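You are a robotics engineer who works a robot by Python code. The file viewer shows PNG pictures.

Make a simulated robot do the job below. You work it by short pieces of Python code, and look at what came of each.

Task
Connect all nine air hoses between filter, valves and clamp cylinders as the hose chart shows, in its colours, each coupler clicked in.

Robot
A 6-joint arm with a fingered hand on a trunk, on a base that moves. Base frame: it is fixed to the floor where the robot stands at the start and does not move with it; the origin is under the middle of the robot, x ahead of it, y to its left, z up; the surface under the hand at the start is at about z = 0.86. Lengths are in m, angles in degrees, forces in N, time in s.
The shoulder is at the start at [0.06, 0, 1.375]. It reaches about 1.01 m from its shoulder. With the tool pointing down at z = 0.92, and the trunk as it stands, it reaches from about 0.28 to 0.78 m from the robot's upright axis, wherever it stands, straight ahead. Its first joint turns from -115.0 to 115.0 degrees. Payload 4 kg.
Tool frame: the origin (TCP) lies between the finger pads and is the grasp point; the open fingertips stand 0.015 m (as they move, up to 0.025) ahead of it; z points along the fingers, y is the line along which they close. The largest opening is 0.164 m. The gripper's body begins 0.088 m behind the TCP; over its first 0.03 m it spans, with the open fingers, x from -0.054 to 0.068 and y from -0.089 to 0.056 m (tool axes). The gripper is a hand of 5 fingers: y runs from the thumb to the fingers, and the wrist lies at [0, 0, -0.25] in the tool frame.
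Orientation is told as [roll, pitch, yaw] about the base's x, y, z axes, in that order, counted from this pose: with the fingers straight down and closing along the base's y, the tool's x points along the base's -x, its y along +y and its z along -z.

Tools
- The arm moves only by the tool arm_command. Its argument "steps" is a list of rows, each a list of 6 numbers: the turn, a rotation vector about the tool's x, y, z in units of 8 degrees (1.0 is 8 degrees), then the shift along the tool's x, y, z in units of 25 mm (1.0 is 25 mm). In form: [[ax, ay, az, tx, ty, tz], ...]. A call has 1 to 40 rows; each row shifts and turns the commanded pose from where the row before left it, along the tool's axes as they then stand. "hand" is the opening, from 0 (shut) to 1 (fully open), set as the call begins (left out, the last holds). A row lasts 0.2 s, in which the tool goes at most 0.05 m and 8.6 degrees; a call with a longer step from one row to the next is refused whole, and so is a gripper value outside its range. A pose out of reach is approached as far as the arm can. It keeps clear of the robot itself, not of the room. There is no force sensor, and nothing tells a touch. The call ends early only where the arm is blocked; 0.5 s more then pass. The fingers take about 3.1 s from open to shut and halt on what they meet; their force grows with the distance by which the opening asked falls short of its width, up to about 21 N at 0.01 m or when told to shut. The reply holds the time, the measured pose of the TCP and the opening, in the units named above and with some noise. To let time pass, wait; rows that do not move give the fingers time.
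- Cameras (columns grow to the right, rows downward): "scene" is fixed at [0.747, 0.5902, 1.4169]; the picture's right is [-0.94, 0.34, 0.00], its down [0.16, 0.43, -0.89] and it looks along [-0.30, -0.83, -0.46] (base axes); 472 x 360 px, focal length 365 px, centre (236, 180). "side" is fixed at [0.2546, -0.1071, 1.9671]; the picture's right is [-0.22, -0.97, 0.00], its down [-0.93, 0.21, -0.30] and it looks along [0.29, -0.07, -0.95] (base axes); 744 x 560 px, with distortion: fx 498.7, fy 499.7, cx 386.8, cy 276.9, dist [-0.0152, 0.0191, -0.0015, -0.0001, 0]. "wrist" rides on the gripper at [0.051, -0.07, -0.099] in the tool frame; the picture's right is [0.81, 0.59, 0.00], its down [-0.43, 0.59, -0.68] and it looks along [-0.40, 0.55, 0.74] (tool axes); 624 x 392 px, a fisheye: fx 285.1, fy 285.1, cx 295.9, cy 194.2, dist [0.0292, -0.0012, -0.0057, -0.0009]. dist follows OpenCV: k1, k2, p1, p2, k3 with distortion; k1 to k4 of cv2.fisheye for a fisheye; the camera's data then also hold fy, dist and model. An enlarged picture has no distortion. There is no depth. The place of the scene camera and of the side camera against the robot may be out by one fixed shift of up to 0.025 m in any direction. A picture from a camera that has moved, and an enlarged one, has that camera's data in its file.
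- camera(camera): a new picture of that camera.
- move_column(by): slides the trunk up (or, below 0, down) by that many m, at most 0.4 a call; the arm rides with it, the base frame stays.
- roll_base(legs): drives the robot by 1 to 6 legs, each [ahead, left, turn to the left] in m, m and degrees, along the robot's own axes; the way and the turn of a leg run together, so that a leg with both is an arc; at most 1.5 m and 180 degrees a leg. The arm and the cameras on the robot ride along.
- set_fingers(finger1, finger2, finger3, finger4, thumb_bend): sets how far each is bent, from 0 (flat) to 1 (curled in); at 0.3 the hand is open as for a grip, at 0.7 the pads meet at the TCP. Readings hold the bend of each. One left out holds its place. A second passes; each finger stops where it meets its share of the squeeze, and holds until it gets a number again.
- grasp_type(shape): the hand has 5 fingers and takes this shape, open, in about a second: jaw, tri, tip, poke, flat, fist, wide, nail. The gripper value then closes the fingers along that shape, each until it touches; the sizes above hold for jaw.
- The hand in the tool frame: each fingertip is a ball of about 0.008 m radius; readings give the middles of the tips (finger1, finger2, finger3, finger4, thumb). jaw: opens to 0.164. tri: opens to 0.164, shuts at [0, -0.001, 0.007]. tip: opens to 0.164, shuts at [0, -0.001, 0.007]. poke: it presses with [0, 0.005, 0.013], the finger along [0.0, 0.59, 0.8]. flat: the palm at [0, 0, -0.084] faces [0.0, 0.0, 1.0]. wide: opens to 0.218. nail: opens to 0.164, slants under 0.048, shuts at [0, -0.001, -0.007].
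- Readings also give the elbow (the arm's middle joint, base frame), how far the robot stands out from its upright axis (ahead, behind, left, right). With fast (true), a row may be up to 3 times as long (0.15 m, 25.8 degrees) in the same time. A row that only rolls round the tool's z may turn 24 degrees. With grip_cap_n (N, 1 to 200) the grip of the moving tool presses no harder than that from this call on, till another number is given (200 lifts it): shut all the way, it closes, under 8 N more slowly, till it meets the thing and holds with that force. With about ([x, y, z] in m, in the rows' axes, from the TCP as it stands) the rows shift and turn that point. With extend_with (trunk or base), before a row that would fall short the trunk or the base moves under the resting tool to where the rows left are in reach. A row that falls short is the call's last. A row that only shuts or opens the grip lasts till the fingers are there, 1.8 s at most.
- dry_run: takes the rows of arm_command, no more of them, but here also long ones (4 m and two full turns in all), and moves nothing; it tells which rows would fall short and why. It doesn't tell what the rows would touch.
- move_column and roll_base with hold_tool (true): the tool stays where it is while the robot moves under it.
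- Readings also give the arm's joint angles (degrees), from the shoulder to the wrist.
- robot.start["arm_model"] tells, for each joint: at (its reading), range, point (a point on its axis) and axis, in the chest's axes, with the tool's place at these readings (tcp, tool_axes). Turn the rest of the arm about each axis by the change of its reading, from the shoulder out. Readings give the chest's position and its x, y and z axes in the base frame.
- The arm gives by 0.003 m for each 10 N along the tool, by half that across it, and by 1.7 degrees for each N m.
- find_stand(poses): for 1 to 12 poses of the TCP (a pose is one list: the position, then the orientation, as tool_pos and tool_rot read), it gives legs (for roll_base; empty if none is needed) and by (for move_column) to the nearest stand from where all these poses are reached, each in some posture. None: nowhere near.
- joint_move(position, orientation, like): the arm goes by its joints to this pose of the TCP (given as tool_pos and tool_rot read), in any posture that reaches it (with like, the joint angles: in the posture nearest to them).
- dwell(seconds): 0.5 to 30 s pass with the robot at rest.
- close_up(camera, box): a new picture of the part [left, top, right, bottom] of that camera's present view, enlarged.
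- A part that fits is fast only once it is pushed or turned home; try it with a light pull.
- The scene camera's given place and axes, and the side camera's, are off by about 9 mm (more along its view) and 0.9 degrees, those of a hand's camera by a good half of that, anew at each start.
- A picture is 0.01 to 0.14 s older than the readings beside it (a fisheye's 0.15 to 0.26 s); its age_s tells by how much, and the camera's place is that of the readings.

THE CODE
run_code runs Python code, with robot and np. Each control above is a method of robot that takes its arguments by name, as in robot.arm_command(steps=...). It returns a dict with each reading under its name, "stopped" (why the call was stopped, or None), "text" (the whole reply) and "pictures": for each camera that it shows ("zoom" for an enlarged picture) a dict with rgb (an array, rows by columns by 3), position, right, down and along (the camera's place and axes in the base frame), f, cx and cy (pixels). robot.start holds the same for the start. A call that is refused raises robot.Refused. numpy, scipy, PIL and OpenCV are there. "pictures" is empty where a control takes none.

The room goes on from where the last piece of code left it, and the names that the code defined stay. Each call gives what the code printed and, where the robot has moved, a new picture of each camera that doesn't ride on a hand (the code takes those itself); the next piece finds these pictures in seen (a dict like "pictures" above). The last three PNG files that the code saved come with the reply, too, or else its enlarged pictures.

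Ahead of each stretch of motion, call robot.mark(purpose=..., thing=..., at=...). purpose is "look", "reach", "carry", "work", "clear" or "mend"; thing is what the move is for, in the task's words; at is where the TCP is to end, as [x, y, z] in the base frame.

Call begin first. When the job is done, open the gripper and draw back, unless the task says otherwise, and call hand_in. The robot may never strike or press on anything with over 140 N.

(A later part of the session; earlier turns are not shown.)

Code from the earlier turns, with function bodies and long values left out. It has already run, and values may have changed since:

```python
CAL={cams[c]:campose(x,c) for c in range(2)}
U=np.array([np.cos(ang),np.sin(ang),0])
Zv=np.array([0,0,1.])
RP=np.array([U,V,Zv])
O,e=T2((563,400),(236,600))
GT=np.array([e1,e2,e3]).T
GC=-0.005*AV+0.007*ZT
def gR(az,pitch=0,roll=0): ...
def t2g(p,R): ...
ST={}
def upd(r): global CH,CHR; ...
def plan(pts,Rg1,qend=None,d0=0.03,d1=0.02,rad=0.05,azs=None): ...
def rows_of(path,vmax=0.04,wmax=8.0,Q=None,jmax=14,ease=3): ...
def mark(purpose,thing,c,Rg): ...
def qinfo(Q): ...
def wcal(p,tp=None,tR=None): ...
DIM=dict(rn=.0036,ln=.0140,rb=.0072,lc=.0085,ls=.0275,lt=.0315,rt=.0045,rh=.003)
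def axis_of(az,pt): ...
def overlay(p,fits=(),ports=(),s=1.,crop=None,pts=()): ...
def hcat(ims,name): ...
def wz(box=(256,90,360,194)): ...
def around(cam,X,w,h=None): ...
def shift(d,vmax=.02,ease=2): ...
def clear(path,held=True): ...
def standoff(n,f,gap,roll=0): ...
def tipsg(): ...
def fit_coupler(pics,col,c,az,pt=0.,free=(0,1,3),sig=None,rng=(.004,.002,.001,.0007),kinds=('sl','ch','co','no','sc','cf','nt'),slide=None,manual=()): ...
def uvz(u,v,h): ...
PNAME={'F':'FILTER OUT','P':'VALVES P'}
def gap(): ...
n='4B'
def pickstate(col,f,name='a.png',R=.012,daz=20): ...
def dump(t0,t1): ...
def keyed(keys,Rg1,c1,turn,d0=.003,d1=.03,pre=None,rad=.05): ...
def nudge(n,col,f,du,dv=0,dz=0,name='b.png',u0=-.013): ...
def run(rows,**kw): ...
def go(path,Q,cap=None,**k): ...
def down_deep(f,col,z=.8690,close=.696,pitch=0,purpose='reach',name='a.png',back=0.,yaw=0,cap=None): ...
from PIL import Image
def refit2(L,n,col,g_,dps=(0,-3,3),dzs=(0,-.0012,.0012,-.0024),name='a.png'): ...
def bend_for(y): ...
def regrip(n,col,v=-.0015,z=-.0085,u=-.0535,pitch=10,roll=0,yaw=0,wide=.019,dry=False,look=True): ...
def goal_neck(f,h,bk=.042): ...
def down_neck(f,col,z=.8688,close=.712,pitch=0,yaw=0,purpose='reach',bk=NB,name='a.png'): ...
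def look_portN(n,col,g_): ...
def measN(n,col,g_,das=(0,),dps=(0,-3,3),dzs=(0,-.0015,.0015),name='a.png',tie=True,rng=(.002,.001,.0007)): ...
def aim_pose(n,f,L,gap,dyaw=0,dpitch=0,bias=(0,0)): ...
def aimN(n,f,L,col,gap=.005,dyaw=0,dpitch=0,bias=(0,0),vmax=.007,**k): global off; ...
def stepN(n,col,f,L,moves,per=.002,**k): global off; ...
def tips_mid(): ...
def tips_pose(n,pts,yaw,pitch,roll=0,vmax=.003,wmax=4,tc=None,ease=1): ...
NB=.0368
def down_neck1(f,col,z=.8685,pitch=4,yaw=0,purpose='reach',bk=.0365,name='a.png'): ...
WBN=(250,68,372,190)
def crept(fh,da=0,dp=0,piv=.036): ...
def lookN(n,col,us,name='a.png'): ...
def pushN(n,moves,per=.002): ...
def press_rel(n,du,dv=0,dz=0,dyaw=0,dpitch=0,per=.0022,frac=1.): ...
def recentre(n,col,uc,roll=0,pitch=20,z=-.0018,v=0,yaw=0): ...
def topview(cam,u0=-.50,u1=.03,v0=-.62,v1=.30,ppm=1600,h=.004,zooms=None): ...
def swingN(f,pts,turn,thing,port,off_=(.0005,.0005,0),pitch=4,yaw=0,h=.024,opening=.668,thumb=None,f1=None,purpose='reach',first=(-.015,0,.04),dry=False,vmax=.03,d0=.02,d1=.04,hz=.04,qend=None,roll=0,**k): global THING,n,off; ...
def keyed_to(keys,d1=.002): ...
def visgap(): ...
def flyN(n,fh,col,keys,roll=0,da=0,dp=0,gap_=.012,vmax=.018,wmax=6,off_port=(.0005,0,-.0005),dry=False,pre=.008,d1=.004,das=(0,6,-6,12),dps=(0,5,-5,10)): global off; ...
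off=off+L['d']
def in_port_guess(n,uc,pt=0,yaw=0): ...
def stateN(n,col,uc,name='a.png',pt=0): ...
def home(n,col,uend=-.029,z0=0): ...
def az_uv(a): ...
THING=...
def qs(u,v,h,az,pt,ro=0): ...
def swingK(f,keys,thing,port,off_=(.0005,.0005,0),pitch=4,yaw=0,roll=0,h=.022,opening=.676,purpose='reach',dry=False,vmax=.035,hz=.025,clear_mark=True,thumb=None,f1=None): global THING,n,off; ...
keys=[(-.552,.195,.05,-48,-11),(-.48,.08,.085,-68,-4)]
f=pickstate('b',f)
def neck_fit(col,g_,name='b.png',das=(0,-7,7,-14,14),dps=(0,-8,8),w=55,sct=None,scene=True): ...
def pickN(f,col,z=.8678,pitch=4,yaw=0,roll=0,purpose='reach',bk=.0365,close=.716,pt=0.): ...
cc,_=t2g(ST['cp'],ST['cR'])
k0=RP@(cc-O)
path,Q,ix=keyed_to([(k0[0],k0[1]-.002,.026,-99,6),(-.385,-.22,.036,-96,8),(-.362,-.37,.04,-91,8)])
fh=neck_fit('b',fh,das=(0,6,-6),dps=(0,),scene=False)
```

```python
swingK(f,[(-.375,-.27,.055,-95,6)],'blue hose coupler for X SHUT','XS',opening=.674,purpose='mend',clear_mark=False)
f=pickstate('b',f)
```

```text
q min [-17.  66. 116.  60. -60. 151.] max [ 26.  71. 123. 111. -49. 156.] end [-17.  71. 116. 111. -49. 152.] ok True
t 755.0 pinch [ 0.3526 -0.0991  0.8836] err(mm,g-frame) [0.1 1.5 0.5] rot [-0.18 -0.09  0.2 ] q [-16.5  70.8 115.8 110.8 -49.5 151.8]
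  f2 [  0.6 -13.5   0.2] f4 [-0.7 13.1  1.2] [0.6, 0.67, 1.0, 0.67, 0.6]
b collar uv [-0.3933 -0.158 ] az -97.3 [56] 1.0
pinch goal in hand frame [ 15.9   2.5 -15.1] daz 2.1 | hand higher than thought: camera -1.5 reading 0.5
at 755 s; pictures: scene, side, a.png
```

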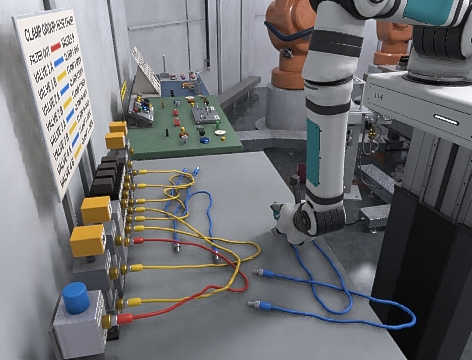

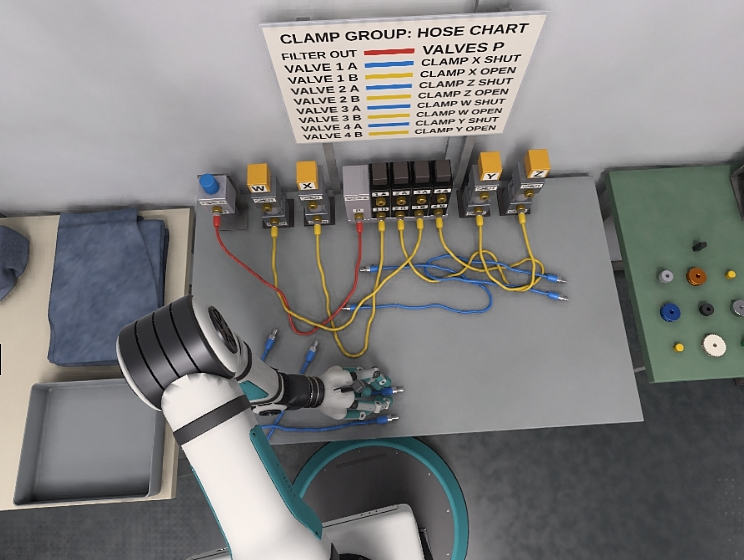

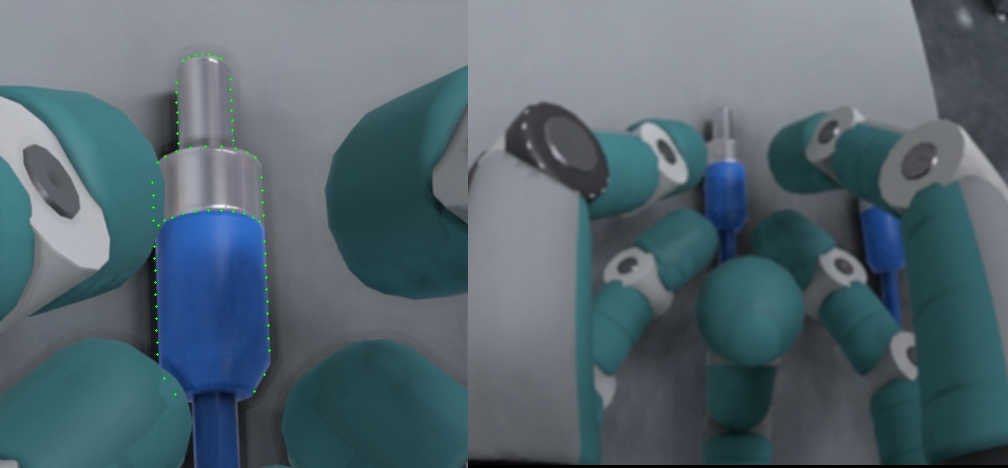

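```python
def squeeze(close=.716,lim=2.35):
    upd(robot.set_fingers(finger2=close,finger4=close)); v=visgap(); tipsg(); print('  vis %.2f'%v)
    for k in range(2):
        if v<=lim: break
        if k: shift(Zv*.0007,vmax=.002,ease=1)
        upd(robot.set_fingers(finger2=close+.002*(k+1),finger4=close+.002*(k+1))); v=visgap(); tipsg(); print('  vis %.2f'%v)
    return v
def pickN(f,col,z=.8682,pitch=4,yaw=0,roll=0,purpose='reach',bk=.0368,close=.716,pt=0.):
    cg,Rg1=goal_neck(f,.008,bk); Rg1=Rg1@gR(yaw,pitch,roll); mark(purpose,THING,cg,Rg1)
    cr,_=t2g(ST['p'],ST['R']); cc,_=t2g(ST['cp'],ST['cR']); goal=cg-off; goal[2]=z-np.clip((cr-cc)[2]*.4,-.0008,.0005)
    path,Q=plan(([goal+Zv*.010] if cc[2]-goal[2]>.012 else [])+[goal],Rg1,d0=0,d1=.009,rad=.004); go(path,Q,vmax=.006,wmax=4)
    tipsg(); a=Rg1.T@axis_of(f['az'],pt)
    g=neck_fit(col,dict(c=a*bk-Zv*.001,az=np.degrees(np.arctan2(a[1],a[0])),pt=np.degrees(np.arcsin(a[2]))),'a.png',das=(0,),dps=(0,),scene=False)
    rear=g['c']-axis_of(g['az'],g['pt'])*DIM['lt']
    if not(.0342<g['c'][0]<.0376 and abs(rear[1])<.0025 and g['n'][0]>35): print('NOT CLOSED'); return g,False
    v=squeeze(close)
    return neck_fit(col,dict(g,c=np.r_[.037,g['c'][1:]]),'b.png',das=(0,),dps=(0,),scene=False),v<2.4
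def liftN(fh,col,h=.018,dp=2):
    cc,Rg=t2g(ST['cp'],ST['cR']); mark('carry',THING,*standoff(n,fh,.012)); path,Q=plan([cc+Zv*h],Rg@gR(0,dp),d0=0,d1=0.001); go(path,Q,vmax=.007,wmax=4,ease=2); tipsg()
    g=neck_fit(col,fh,'c.png',das=(0,5,-5),dps=(0,),scene=False); ok=g['n'][0]>35 and np.linalg.norm(g['c']-fh['c'])<.006 and g['w']['inl']>.8; print('held',ok); return g,ok
fh,ok=pickN(f,'b',purpose='mend')
if ok: fh,ok=liftN(fh,'b')
```

```text
t 756.5 pinch [ 0.3558 -0.1004  0.8667] err(mm,g-frame) [-0.4  2.9 -1.3] rot [-0.18 -0.37 -0.03] q [-16.9  73.4 114.2 108.6 -49.4 153. ]
  f2 [  0.1 -13.6   1.6] f4 [-0.  13.3  2.5] [0.6, 0.67, 1.0, 0.67, 0.6]
in hand: collar [36.4  1.  -1.3] yaw 0.5 pitch -5.6 | world pitch -1.6 | rear from tips [ 4.1  0.8 -0.1] [61] 0.98 gap 27.0 vis 7.0
  f2 [ 2.  -8.9  2.5] f4 [ 0.8 10.2  1.7] [0.6, 0.69, 1.0, 0.68, 0.6]
  vis 1.96
in hand: collar [38.1  0.8 -0.3] yaw -0.7 pitch -5.9 | world pitch -1.9 | rear from tips [4.5 0.5 0.9] [52] 0.98 gap 19.1 vis 2.3
t 759.1 pinch [ 0.3552 -0.0993  0.8854] err(mm,g-frame) [-1.2  2.2 -0.4] rot [-0.18  0.1  -0.18] q [-17.6  71.3 115.7 110.  -51.1 152.2]
  f2 [ 1.3 -9.4  1.4] f4 [1.4 9.6 1.1] [0.6, 0.69, 1.0, 0.69, 0.6]
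in hand: collar [38.6 -0.4 -9.5] yaw -0.5 pitch -12.4 | world pitch -6.4 | rear from tips [ 5.6 -0.2 -3.8] [59] 0.95 gap 19.0 vis 2.7
held False
at 759 s; pictures: scene, side, a.png, b.png, c.png
```

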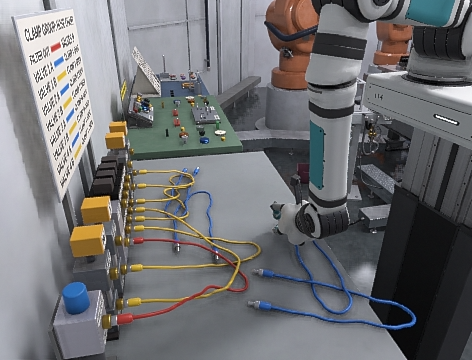

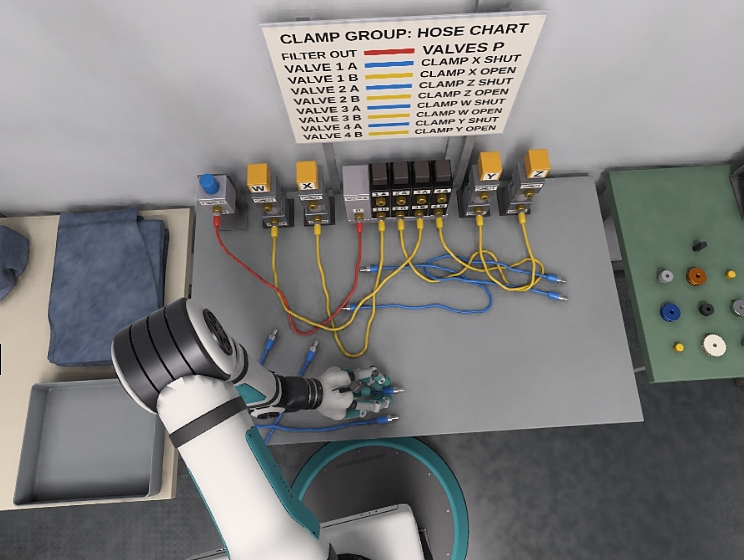

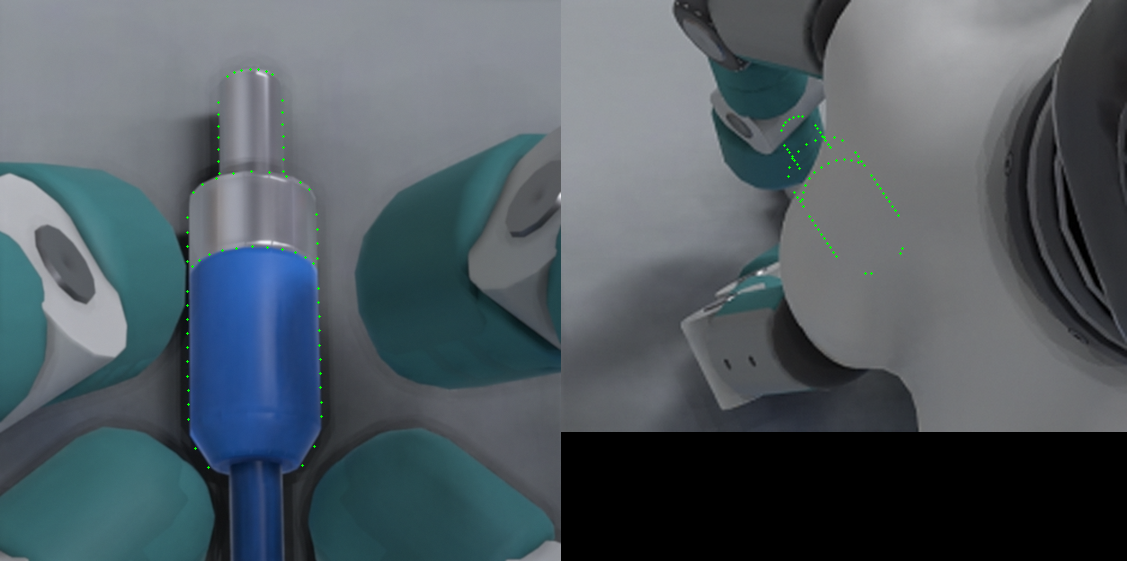

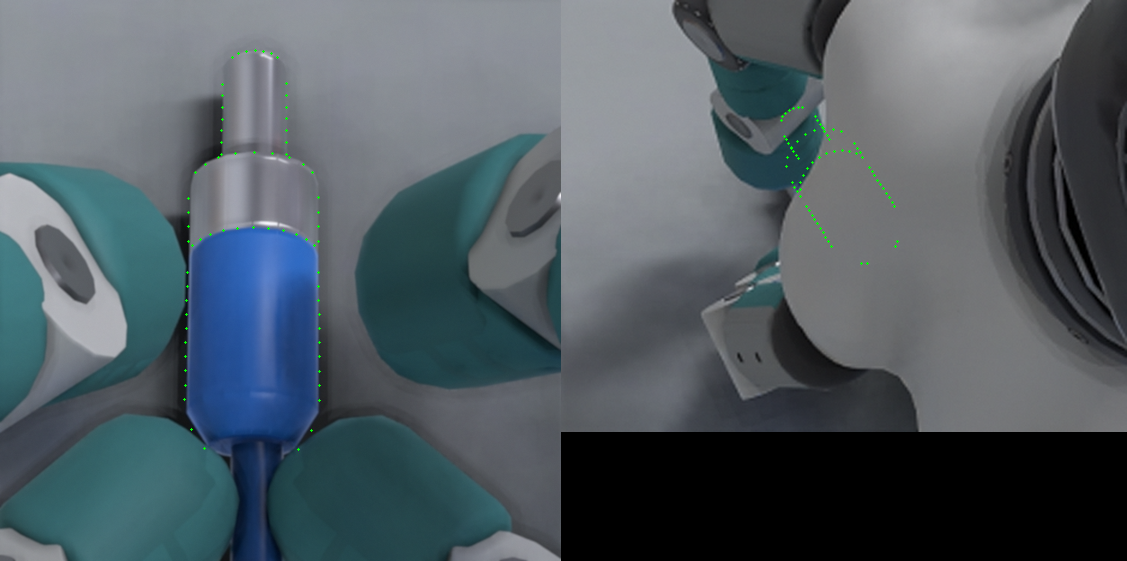

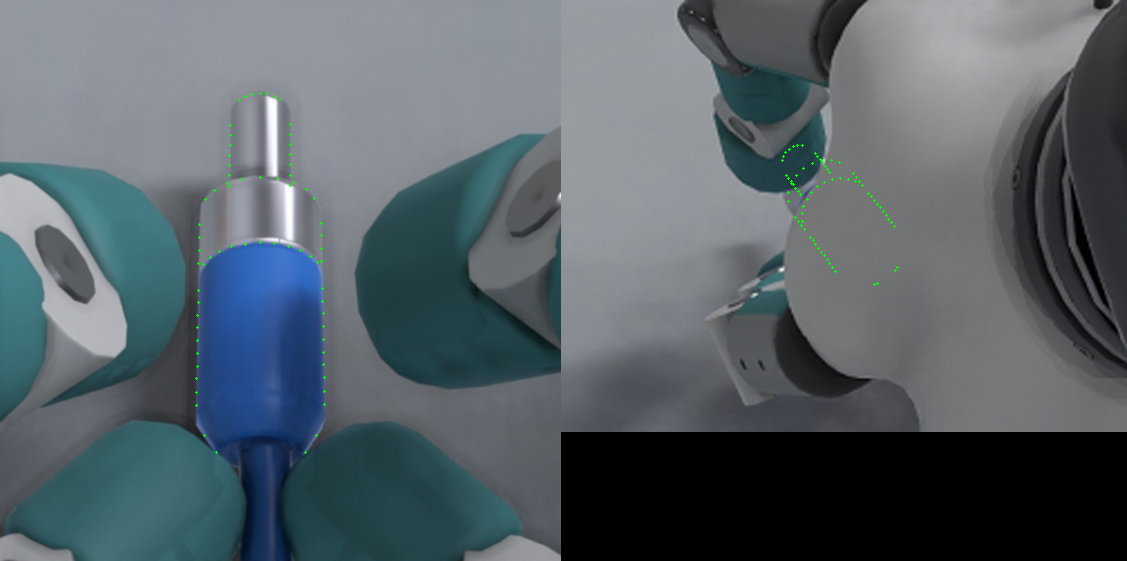

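```python
upd(robot.set_fingers(finger2=.72,finger4=.72)); tipsg()
fh=neck_fit('b',fh,'c.png',das=(0,),dps=(0,),scene=False)
```

```text
f2 [ 1.3 -9.4  1.4] f4 [1.8 9.  1.1] [0.6, 0.69, 1.0, 0.69, 0.6]
in hand: collar [39.3 -1.7 -8.6] yaw -1.9 pitch -12.1 | world pitch -6.1 | rear from tips [ 6.1 -0.5 -3.1] [62] 1.0 gap 18.4 vis 2.0
at 760 s; pictures: scene, side, c.png
```

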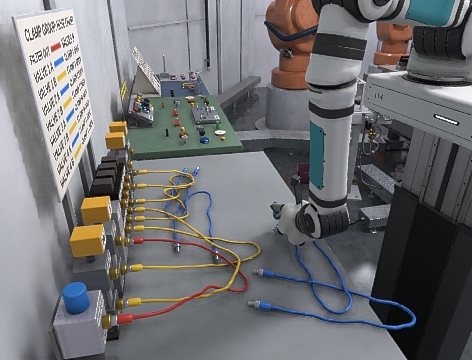

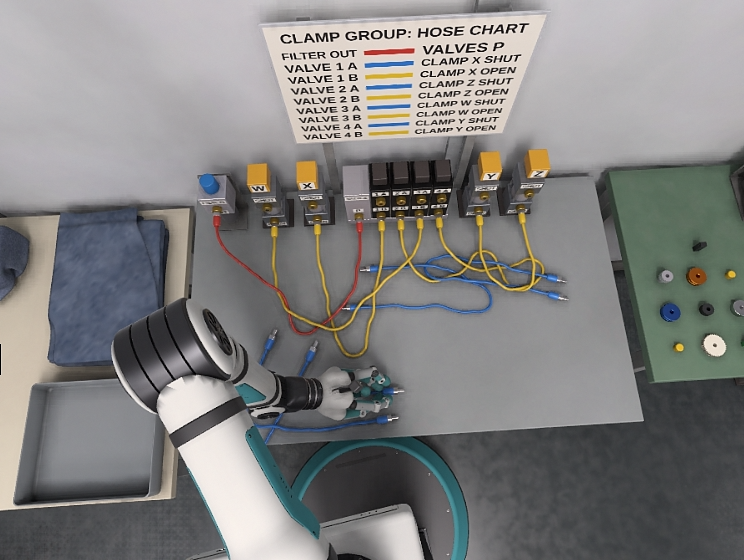

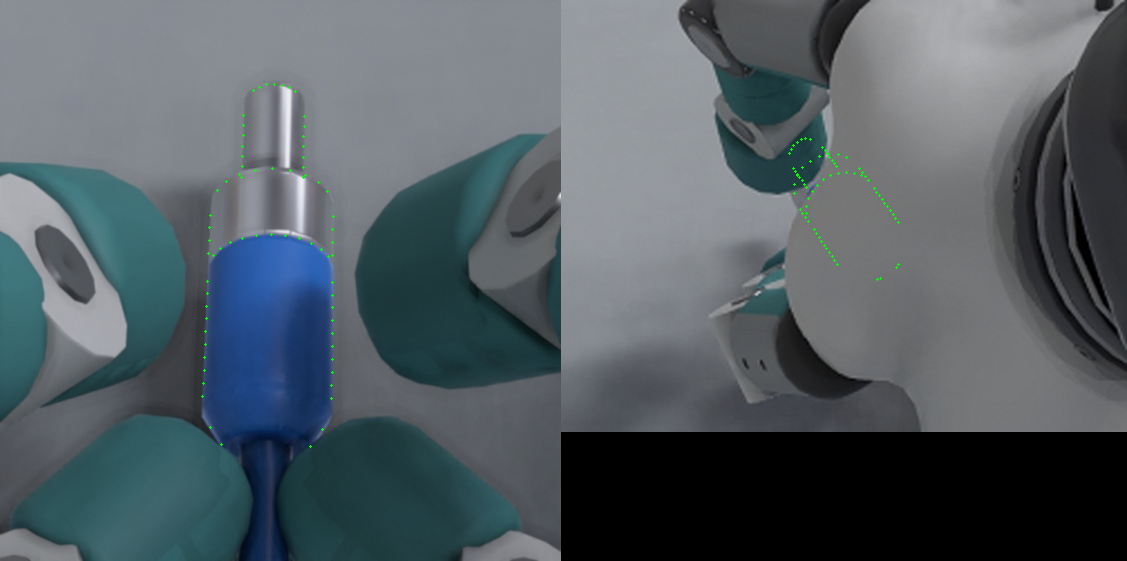

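```python
path,Q,ix=keyed_to([(-.39,-.16,.036,-98,9),(-.382,-.24,.04,-96,10),(-.362,-.37,.045,-91,10)]); qinfo(Q)
go(path,Q,vmax=.014,wmax=5); tipsg()
fh=neck_fit('b',fh,das=(0,6,-6),dps=(0,6),scene=False); topview('scene',-.62,-.05,-.55,.3,ppm=1500).save('a.png')
```

```text
q min [-18.  71. 116.  61. -62. 153.] max [ 26.  72. 120. 110. -51. 157.] end [ 26.  71. 119.  61. -62. 154.] ok True
t 765.1 pinch [ 0.3462 -0.3493  0.9051] err(mm,g-frame) [-1.3  1.8 -0.7] rot [-0.18 -0.14 -0.09] q [ 24.9  70.7 118.5  61.5 -62.1 153.5]
  f2 [ 1.3 -9.4  1.4] f4 [1.8 6.8 2. ] [0.6, 0.69, 1.0, 0.69, 0.6]
in hand: collar [40.4 -2.3 -7.2] yaw -2.7 pitch -6.5 | world pitch 3.5 | rear from tips [ 6.7  0.5 -5.3] [61] 1.0 gap 16.2 vis 1.9
at 765 s; pictures: scene, side, b.png, a.png
```

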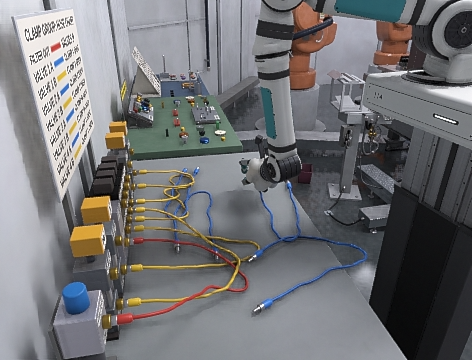

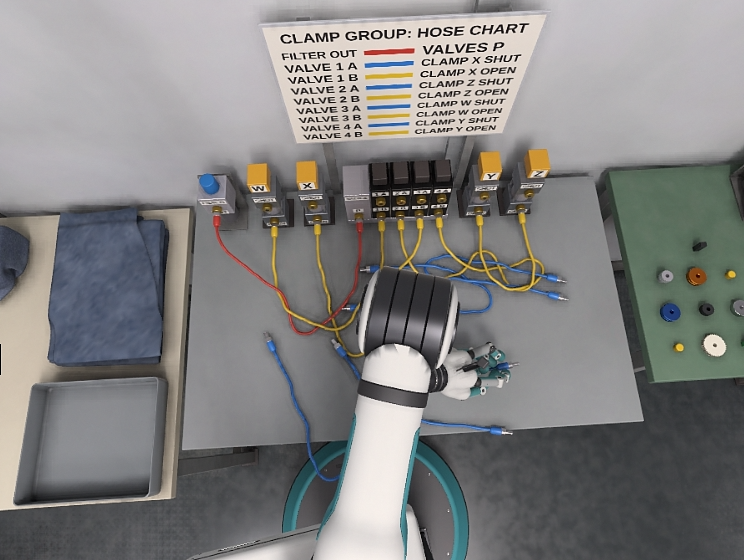

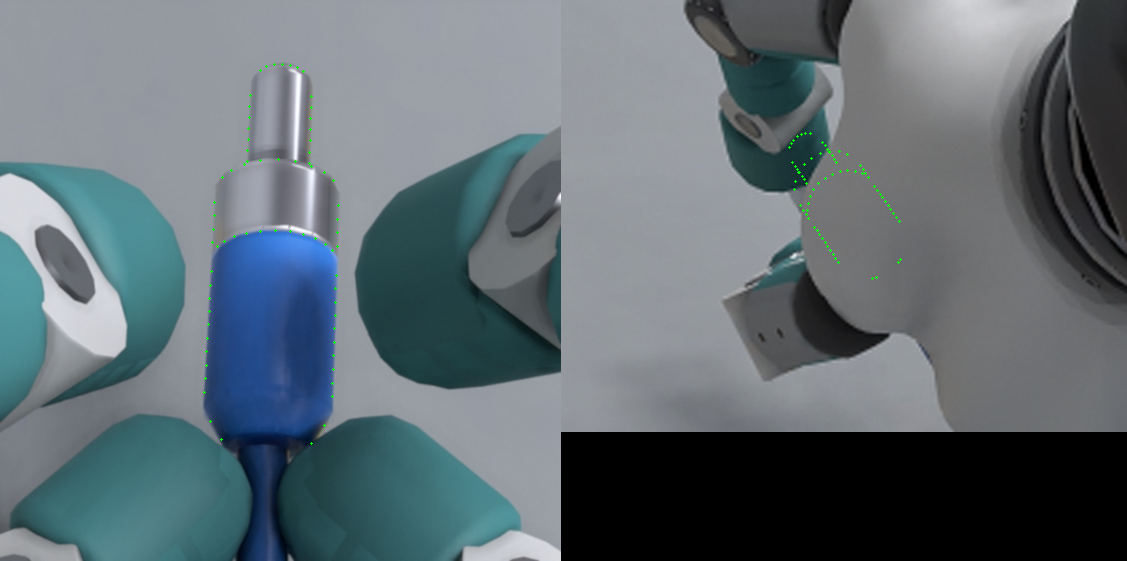

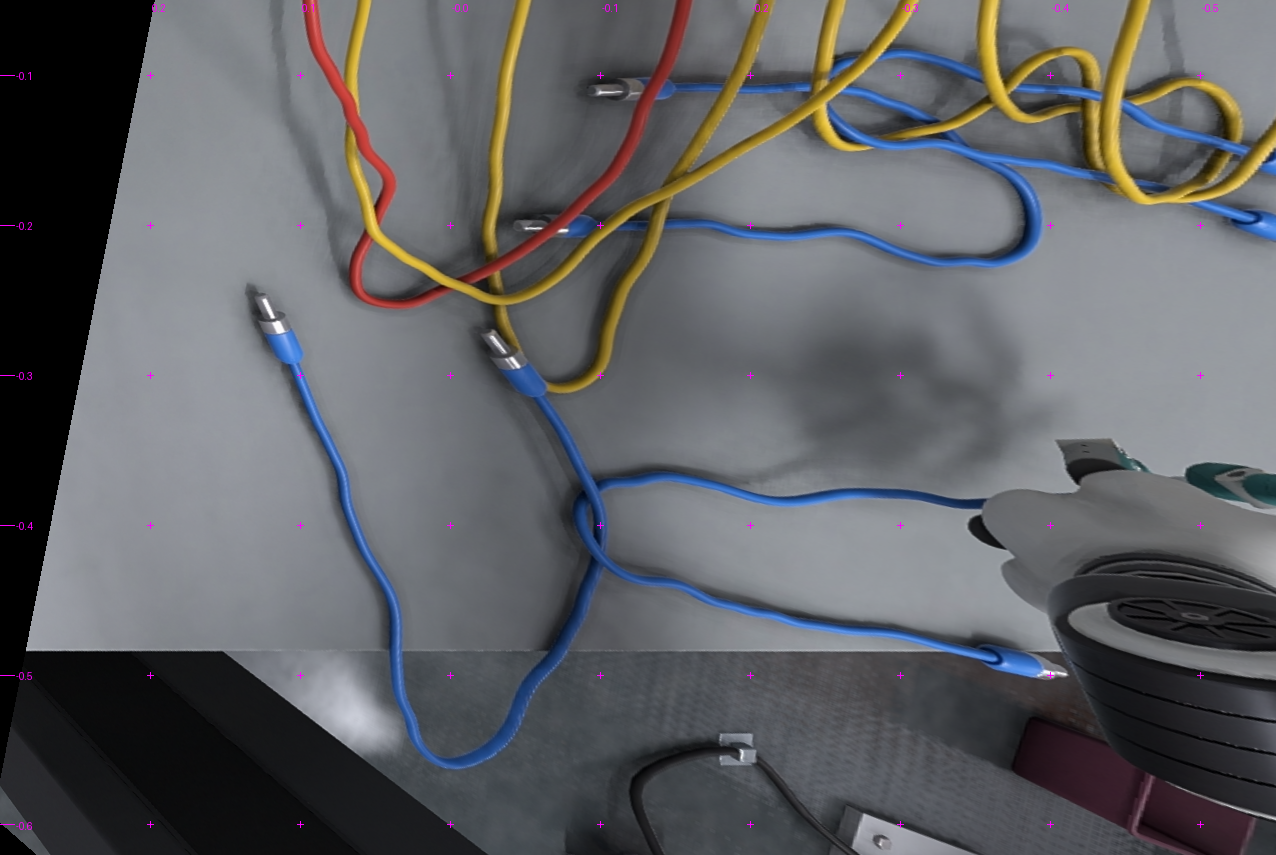

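```python
keys=[(-.26,-.355,.07,-72,14),(-.145,-.26,.11,-46,17),(-.09,-.115,.132,-18,15),(-.08,-.03,.128,-7,9)]
fh['c']=fh['c']+np.array([0,0,.002])
flyN(n,fh,'b',keys,da=1,dp=3,dry=True)
f,L=flyN(n,fh,'b',keys,da=1,dp=3,vmax=.02,wmax=5,das=(0,5,-5),dps=(0,5,-5))
```

```text
q min [  1.  56. 112.   1. -67. 142.] max [ 25.  71. 119.  61. -40. 154.] end [  1.  56. 112.   9. -40. 142.] ok True
max u (mm) [-307. -268. -226. -184. -146. -113.  -88.  -67.  -51.  -43.  -28.] worst -28
min h (mm) [ 35.  47.  60.  74.  88. 100. 109. 116. 120. 119. 114.] worst 35
nose pitch [10, 12, 14, 15, 17, 17, 17, 16, 15, 11, 4]
rows 32
[[ 23  69 117  47 -66 149]
 [ 17  65 116  29 -66 145]
 [ 11  60 117   7 -60 144]
 [  5  58 115   2 -50 144]]
q min [  1.  56. 112.   1. -67. 142.] max [ 25.  71. 119.  61. -40. 154.] end [  1.  56. 112.   9. -40. 142.] ok True
t 772.1 pinch [ 0.698  -0.035   0.9845] err(mm,g-frame) [ 2.5 -1.  -0.6] rot [-0.   -0.23  0.14] q [  1.1  56.3 111.4   8.2 -39.6 141.8]
  f2 [ 2.2 -9.1  1.8] f4 [2.7 9.7 2.6] [0.6, 0.69, 1.0, 0.69, 0.6]
scene tie [ 0.2 -0.   0.2] 21 0.11
cam shift [0.7 0.6 0.5] slide -1.0 | tip u,v,z [-12.3   6.9   7.5] yaw 5.6 pitch 6.8 sd [0.05 0.06 0.07 0.2  0.24 0.75] [41, 50] 0.81 | in hand [40.1  3.2  1.9] 3.9 3.3
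gap 18.9
at 772 s; pictures: scene, side, a.png
```

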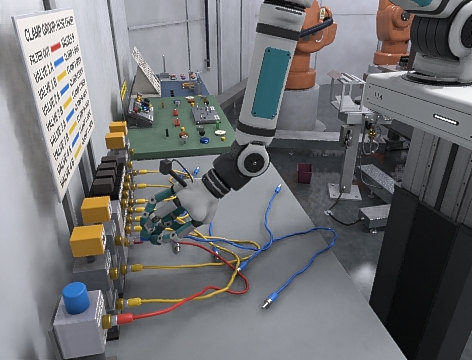

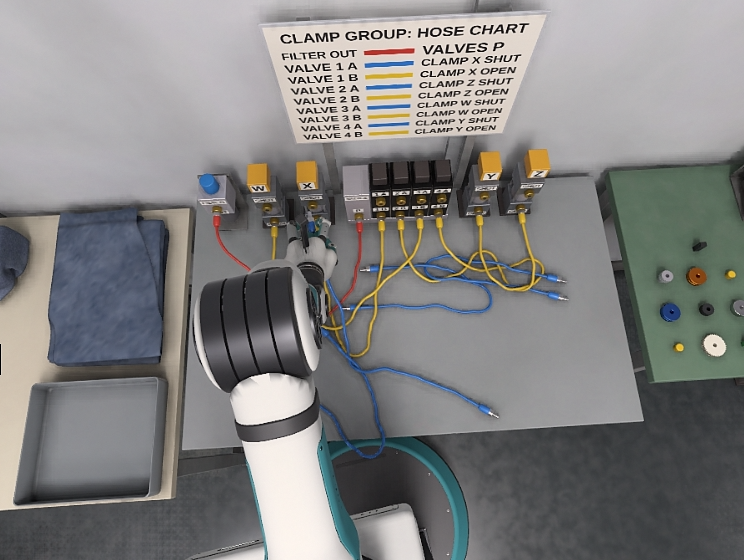

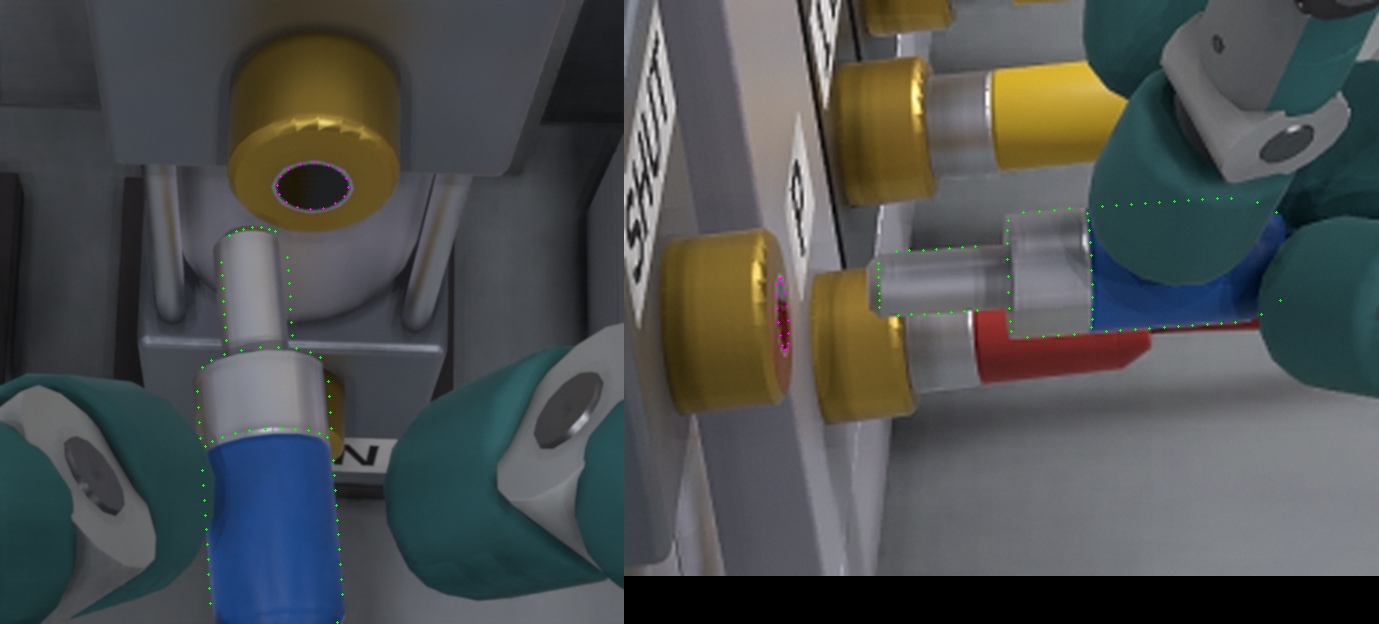

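```python
f,L=aimN(n,f,L,'b',gap=.0038,dyaw=-5,dpitch=-5,bias=(-.0007,-.0005),vmax=.005,das=(0,2),dps=(0,2,-2),dzs=(0,-.001))
```

```text
q min [ -0.  56. 108.   8. -40. 137.] max [  1.  56. 112.  18. -31. 142.] end [ -0.  56. 108.  18. -31. 137.] ok True
t 773.2 pinch [ 0.7045 -0.0398  0.9805] err(mm,g-frame) [ 2.1 -1.6 -1.2] rot [0.06 0.13 0.08] q [ -0.1  55.5 108.1  18.3 -30.6 137.3]
  f2 [ 1.5 -9.5  0.6] f4 [1.1 7.2 3.2] [0.6, 0.69, 1.0, 0.7, 0.6]
port not found 0.095864914 0.005028467282758334
cam shift [0. 0. 0.] slide 6.2 | tip u,v,z [-3.1 -3.3 -0.5] yaw -0.3 pitch 5.8 sd [0.11 0.07 0.11 0.21 0.71 0.64] [36, 19] 0.9 | in hand [41.1  0.9  0.9] 3.0 7.3
gap 16.8
at 773 s; pictures: scene, side, a.png
```

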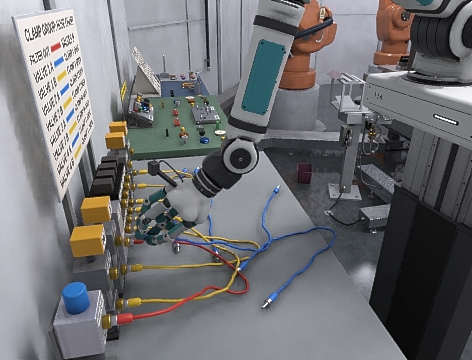

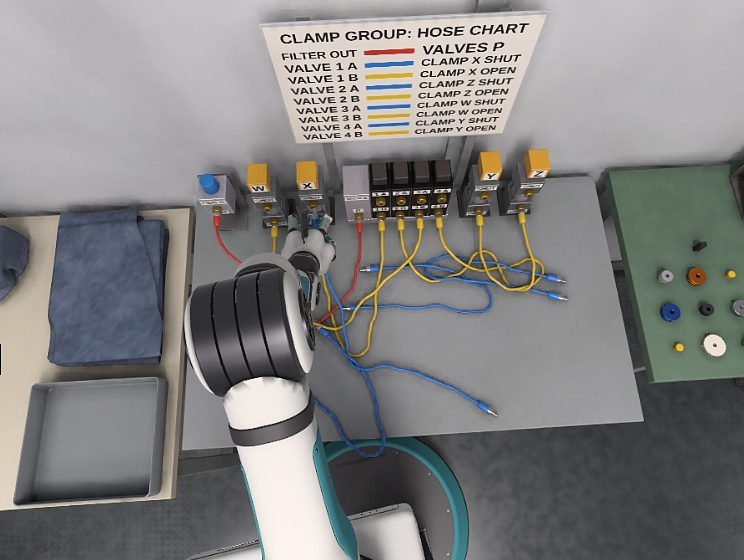

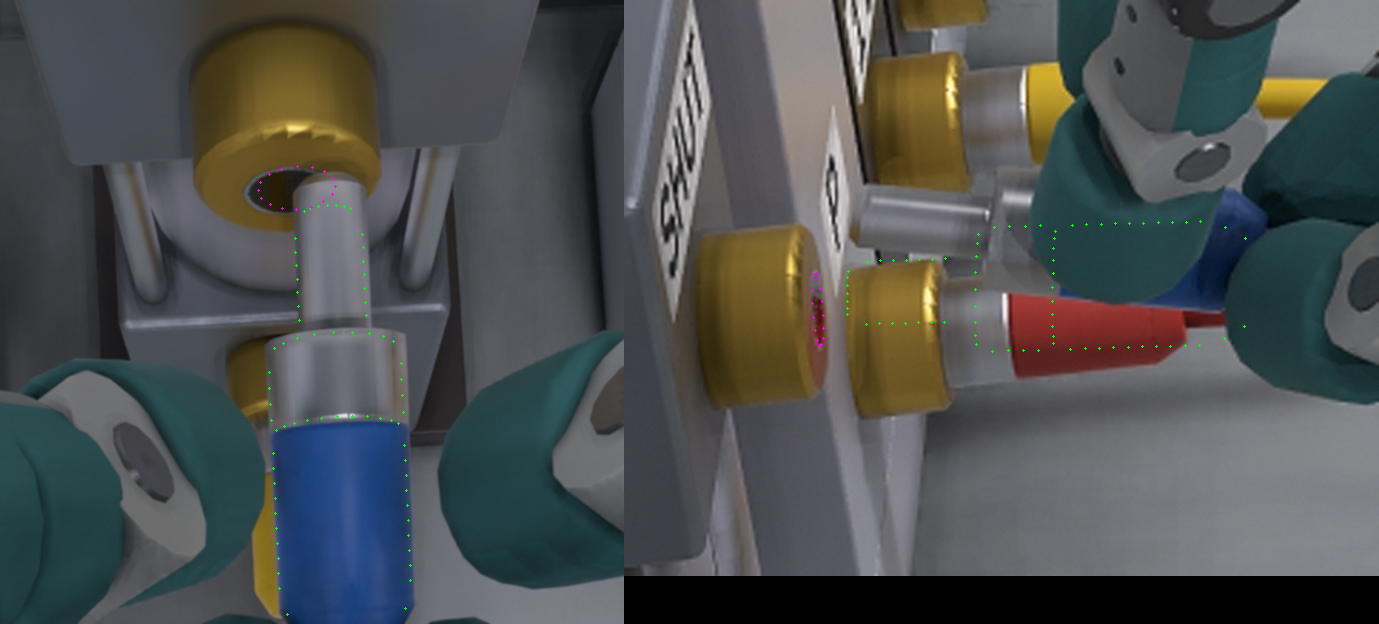

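```python
g_=crept(f['g'],0,7); g_['c']=g_['c']+np.array([-.001,.001,.002])
f,L=measN(n,'b',g_,das=(0,),dps=(0,3,-3),dzs=(0,.002,-.002),tie=False,rng=(.003,.002,.001,.0007))
a=axis_of(f['g']['az'],f['g']['pt']); print('rear from tips',(f['g']['c']-a*DIM['lt']-tips_mid())*1000,'vis',visgap())
cc,Rg=t2g(ST['cp']+off,ST['cR']); z=around('scene',cc-U*.02,50); z2=wz((276,130,346,190))
hcat([Image.fromarray(z['rgb']).resize((708,540),Image.BICUBIC),Image.fromarray(z2['rgb'])],'b.png'); topview('scene',-.62,-.05,-.55,.3,ppm=1200).save('c.png')
```

```text
port not found 0.10027612 0.005322082875251291
cam shift [0. 0. 0.] slide 2.4 | tip u,v,z [-5.6 -3.   9.1] yaw 0.5 pitch 13.3 sd [0.05 0.05 0.09 0.18 0.3  0.68] [54, 33] 0.92 | in hand [38.7  0.9  8.5] 3.9 14.8
gap 16.8
rear from tips [ 6.1647 -0.0612 -1.7142] vis 1.46875
at 774 s; pictures: a.png, b.png, c.png
```

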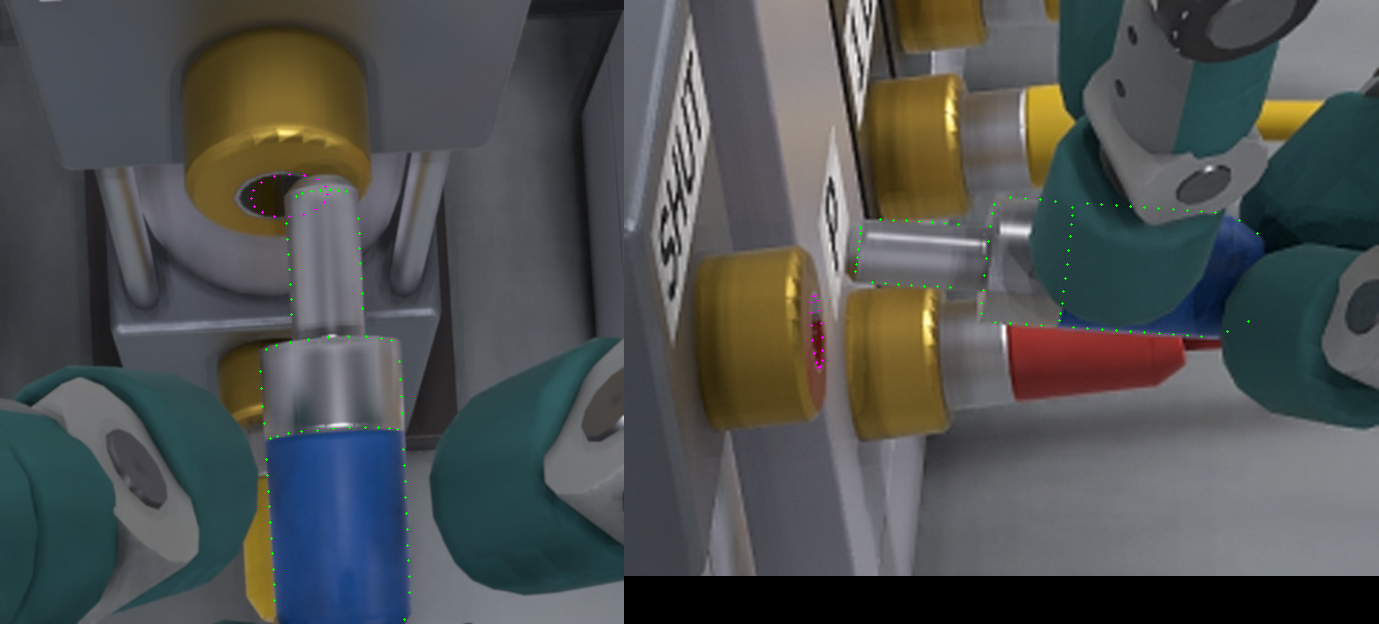

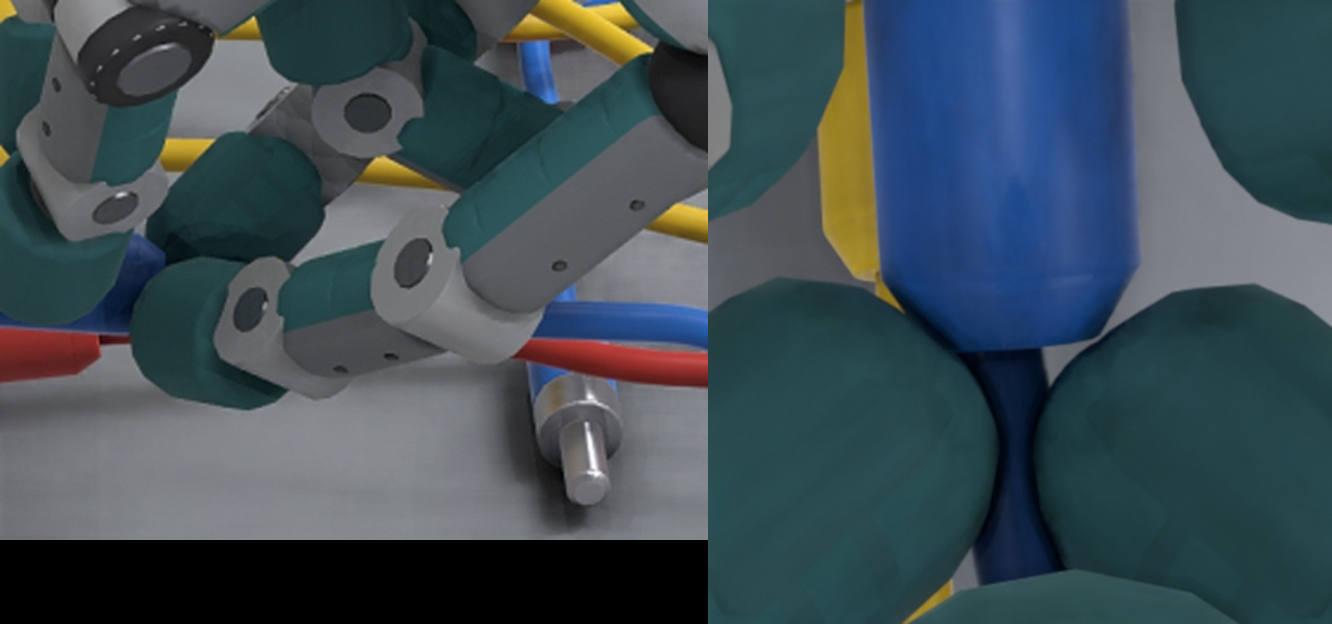

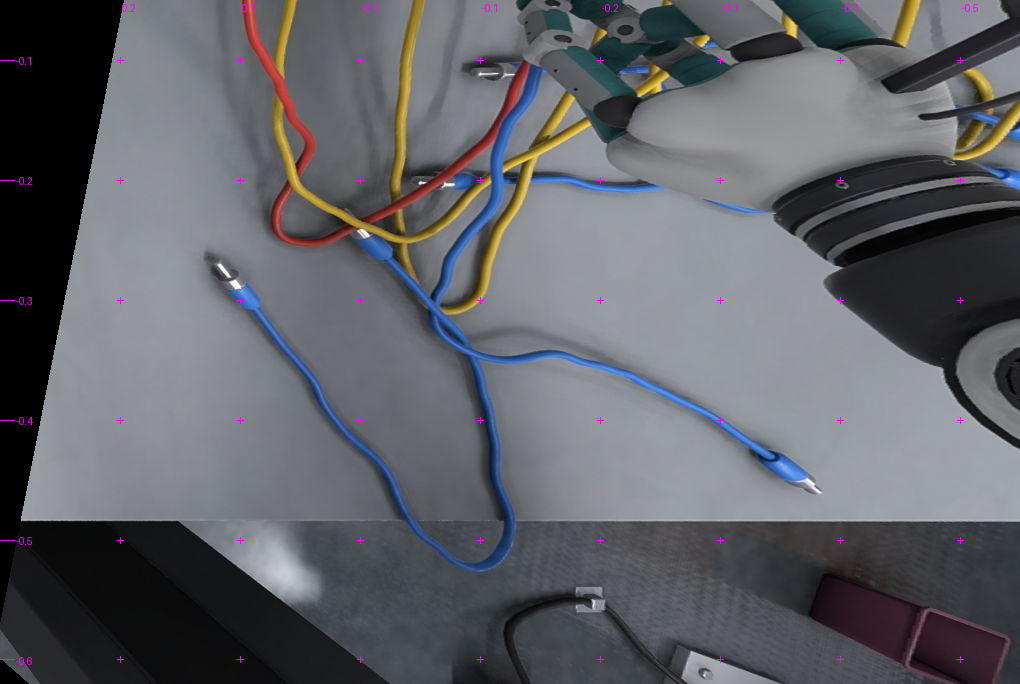

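```python
g0=f['g']
keys=[(-.066,.012,.15,-9,4),(-.066,.035,.182,-4,9),(-.07,.015,.155,-10,-4)]
flyN(n,g0,'b',keys,da=0,dp=0,gap_=.008,dry=True,pre=.003,off_port=off)
f,L=flyN(n,g0,'b',keys,da=0,dp=0,gap_=.008,vmax=.012,wmax=4,pre=.003,off_port=off,das=(0,4,-4),dps=(0,5,-4)); print('vis',visgap())
```

```text
q min [ -2.  49. 103.   7. -44. 110.] max [  0.  56. 116.  45. -11. 142.] end [  0.  53. 103.  45. -11. 110.] ok True
max u (mm) [-20. -22. -24. -25. -26. -27. -29. -29. -29. -29. -24.] worst -20
min h (mm) [111. 121. 132. 142. 153. 163. 156. 146. 135. 122. 111.] worst 111
nose pitch [-1, 0, 2, 5, 7, 9, 5, -3, -8, -12, -15]
rows 11
[[ -1  53 113  13 -38 140]
 [ -1  51 116   7 -44 142]
 [ -2  49 111  20 -25 134]]
q min [ -2.  49. 103.   7. -44. 110.] max [  0.  56. 116.  45. -11. 142.] end [  0.  53. 103.  45. -11. 110.] ok True
t 777.7 pinch [ 0.7015 -0.0343  0.9846] err(mm,g-frame) [ 1.7 -0.  -0.2] rot [-0.    0.07 -0.02] q [  0.   52.6 102.9  45.7 -11.2 109.5]
  f2 [  2.  -11.6   0.4] f4 [0.9 6.5 2.8] [0.6, 0.68, 1.0, 0.7, 0.6]
scene tie [ 0.2 -0.   0.2] 21 0.1
port not found 0.08083952 0.004789144218277664
cam shift [0. 0. 0.] slide -0.4 | tip u,v,z [-9.1 -1.4  7. ] yaw -0.7 pitch 8.0 sd [0.04 0.04 0.09 0.17 0.27 0.45] [57, 25] 0.95 | in hand [36.7 -0.5 13. ] 3.1 22.8
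gap 18.3
vis 1.2804487179487178
at 778 s; pictures: scene, side, a.png
```

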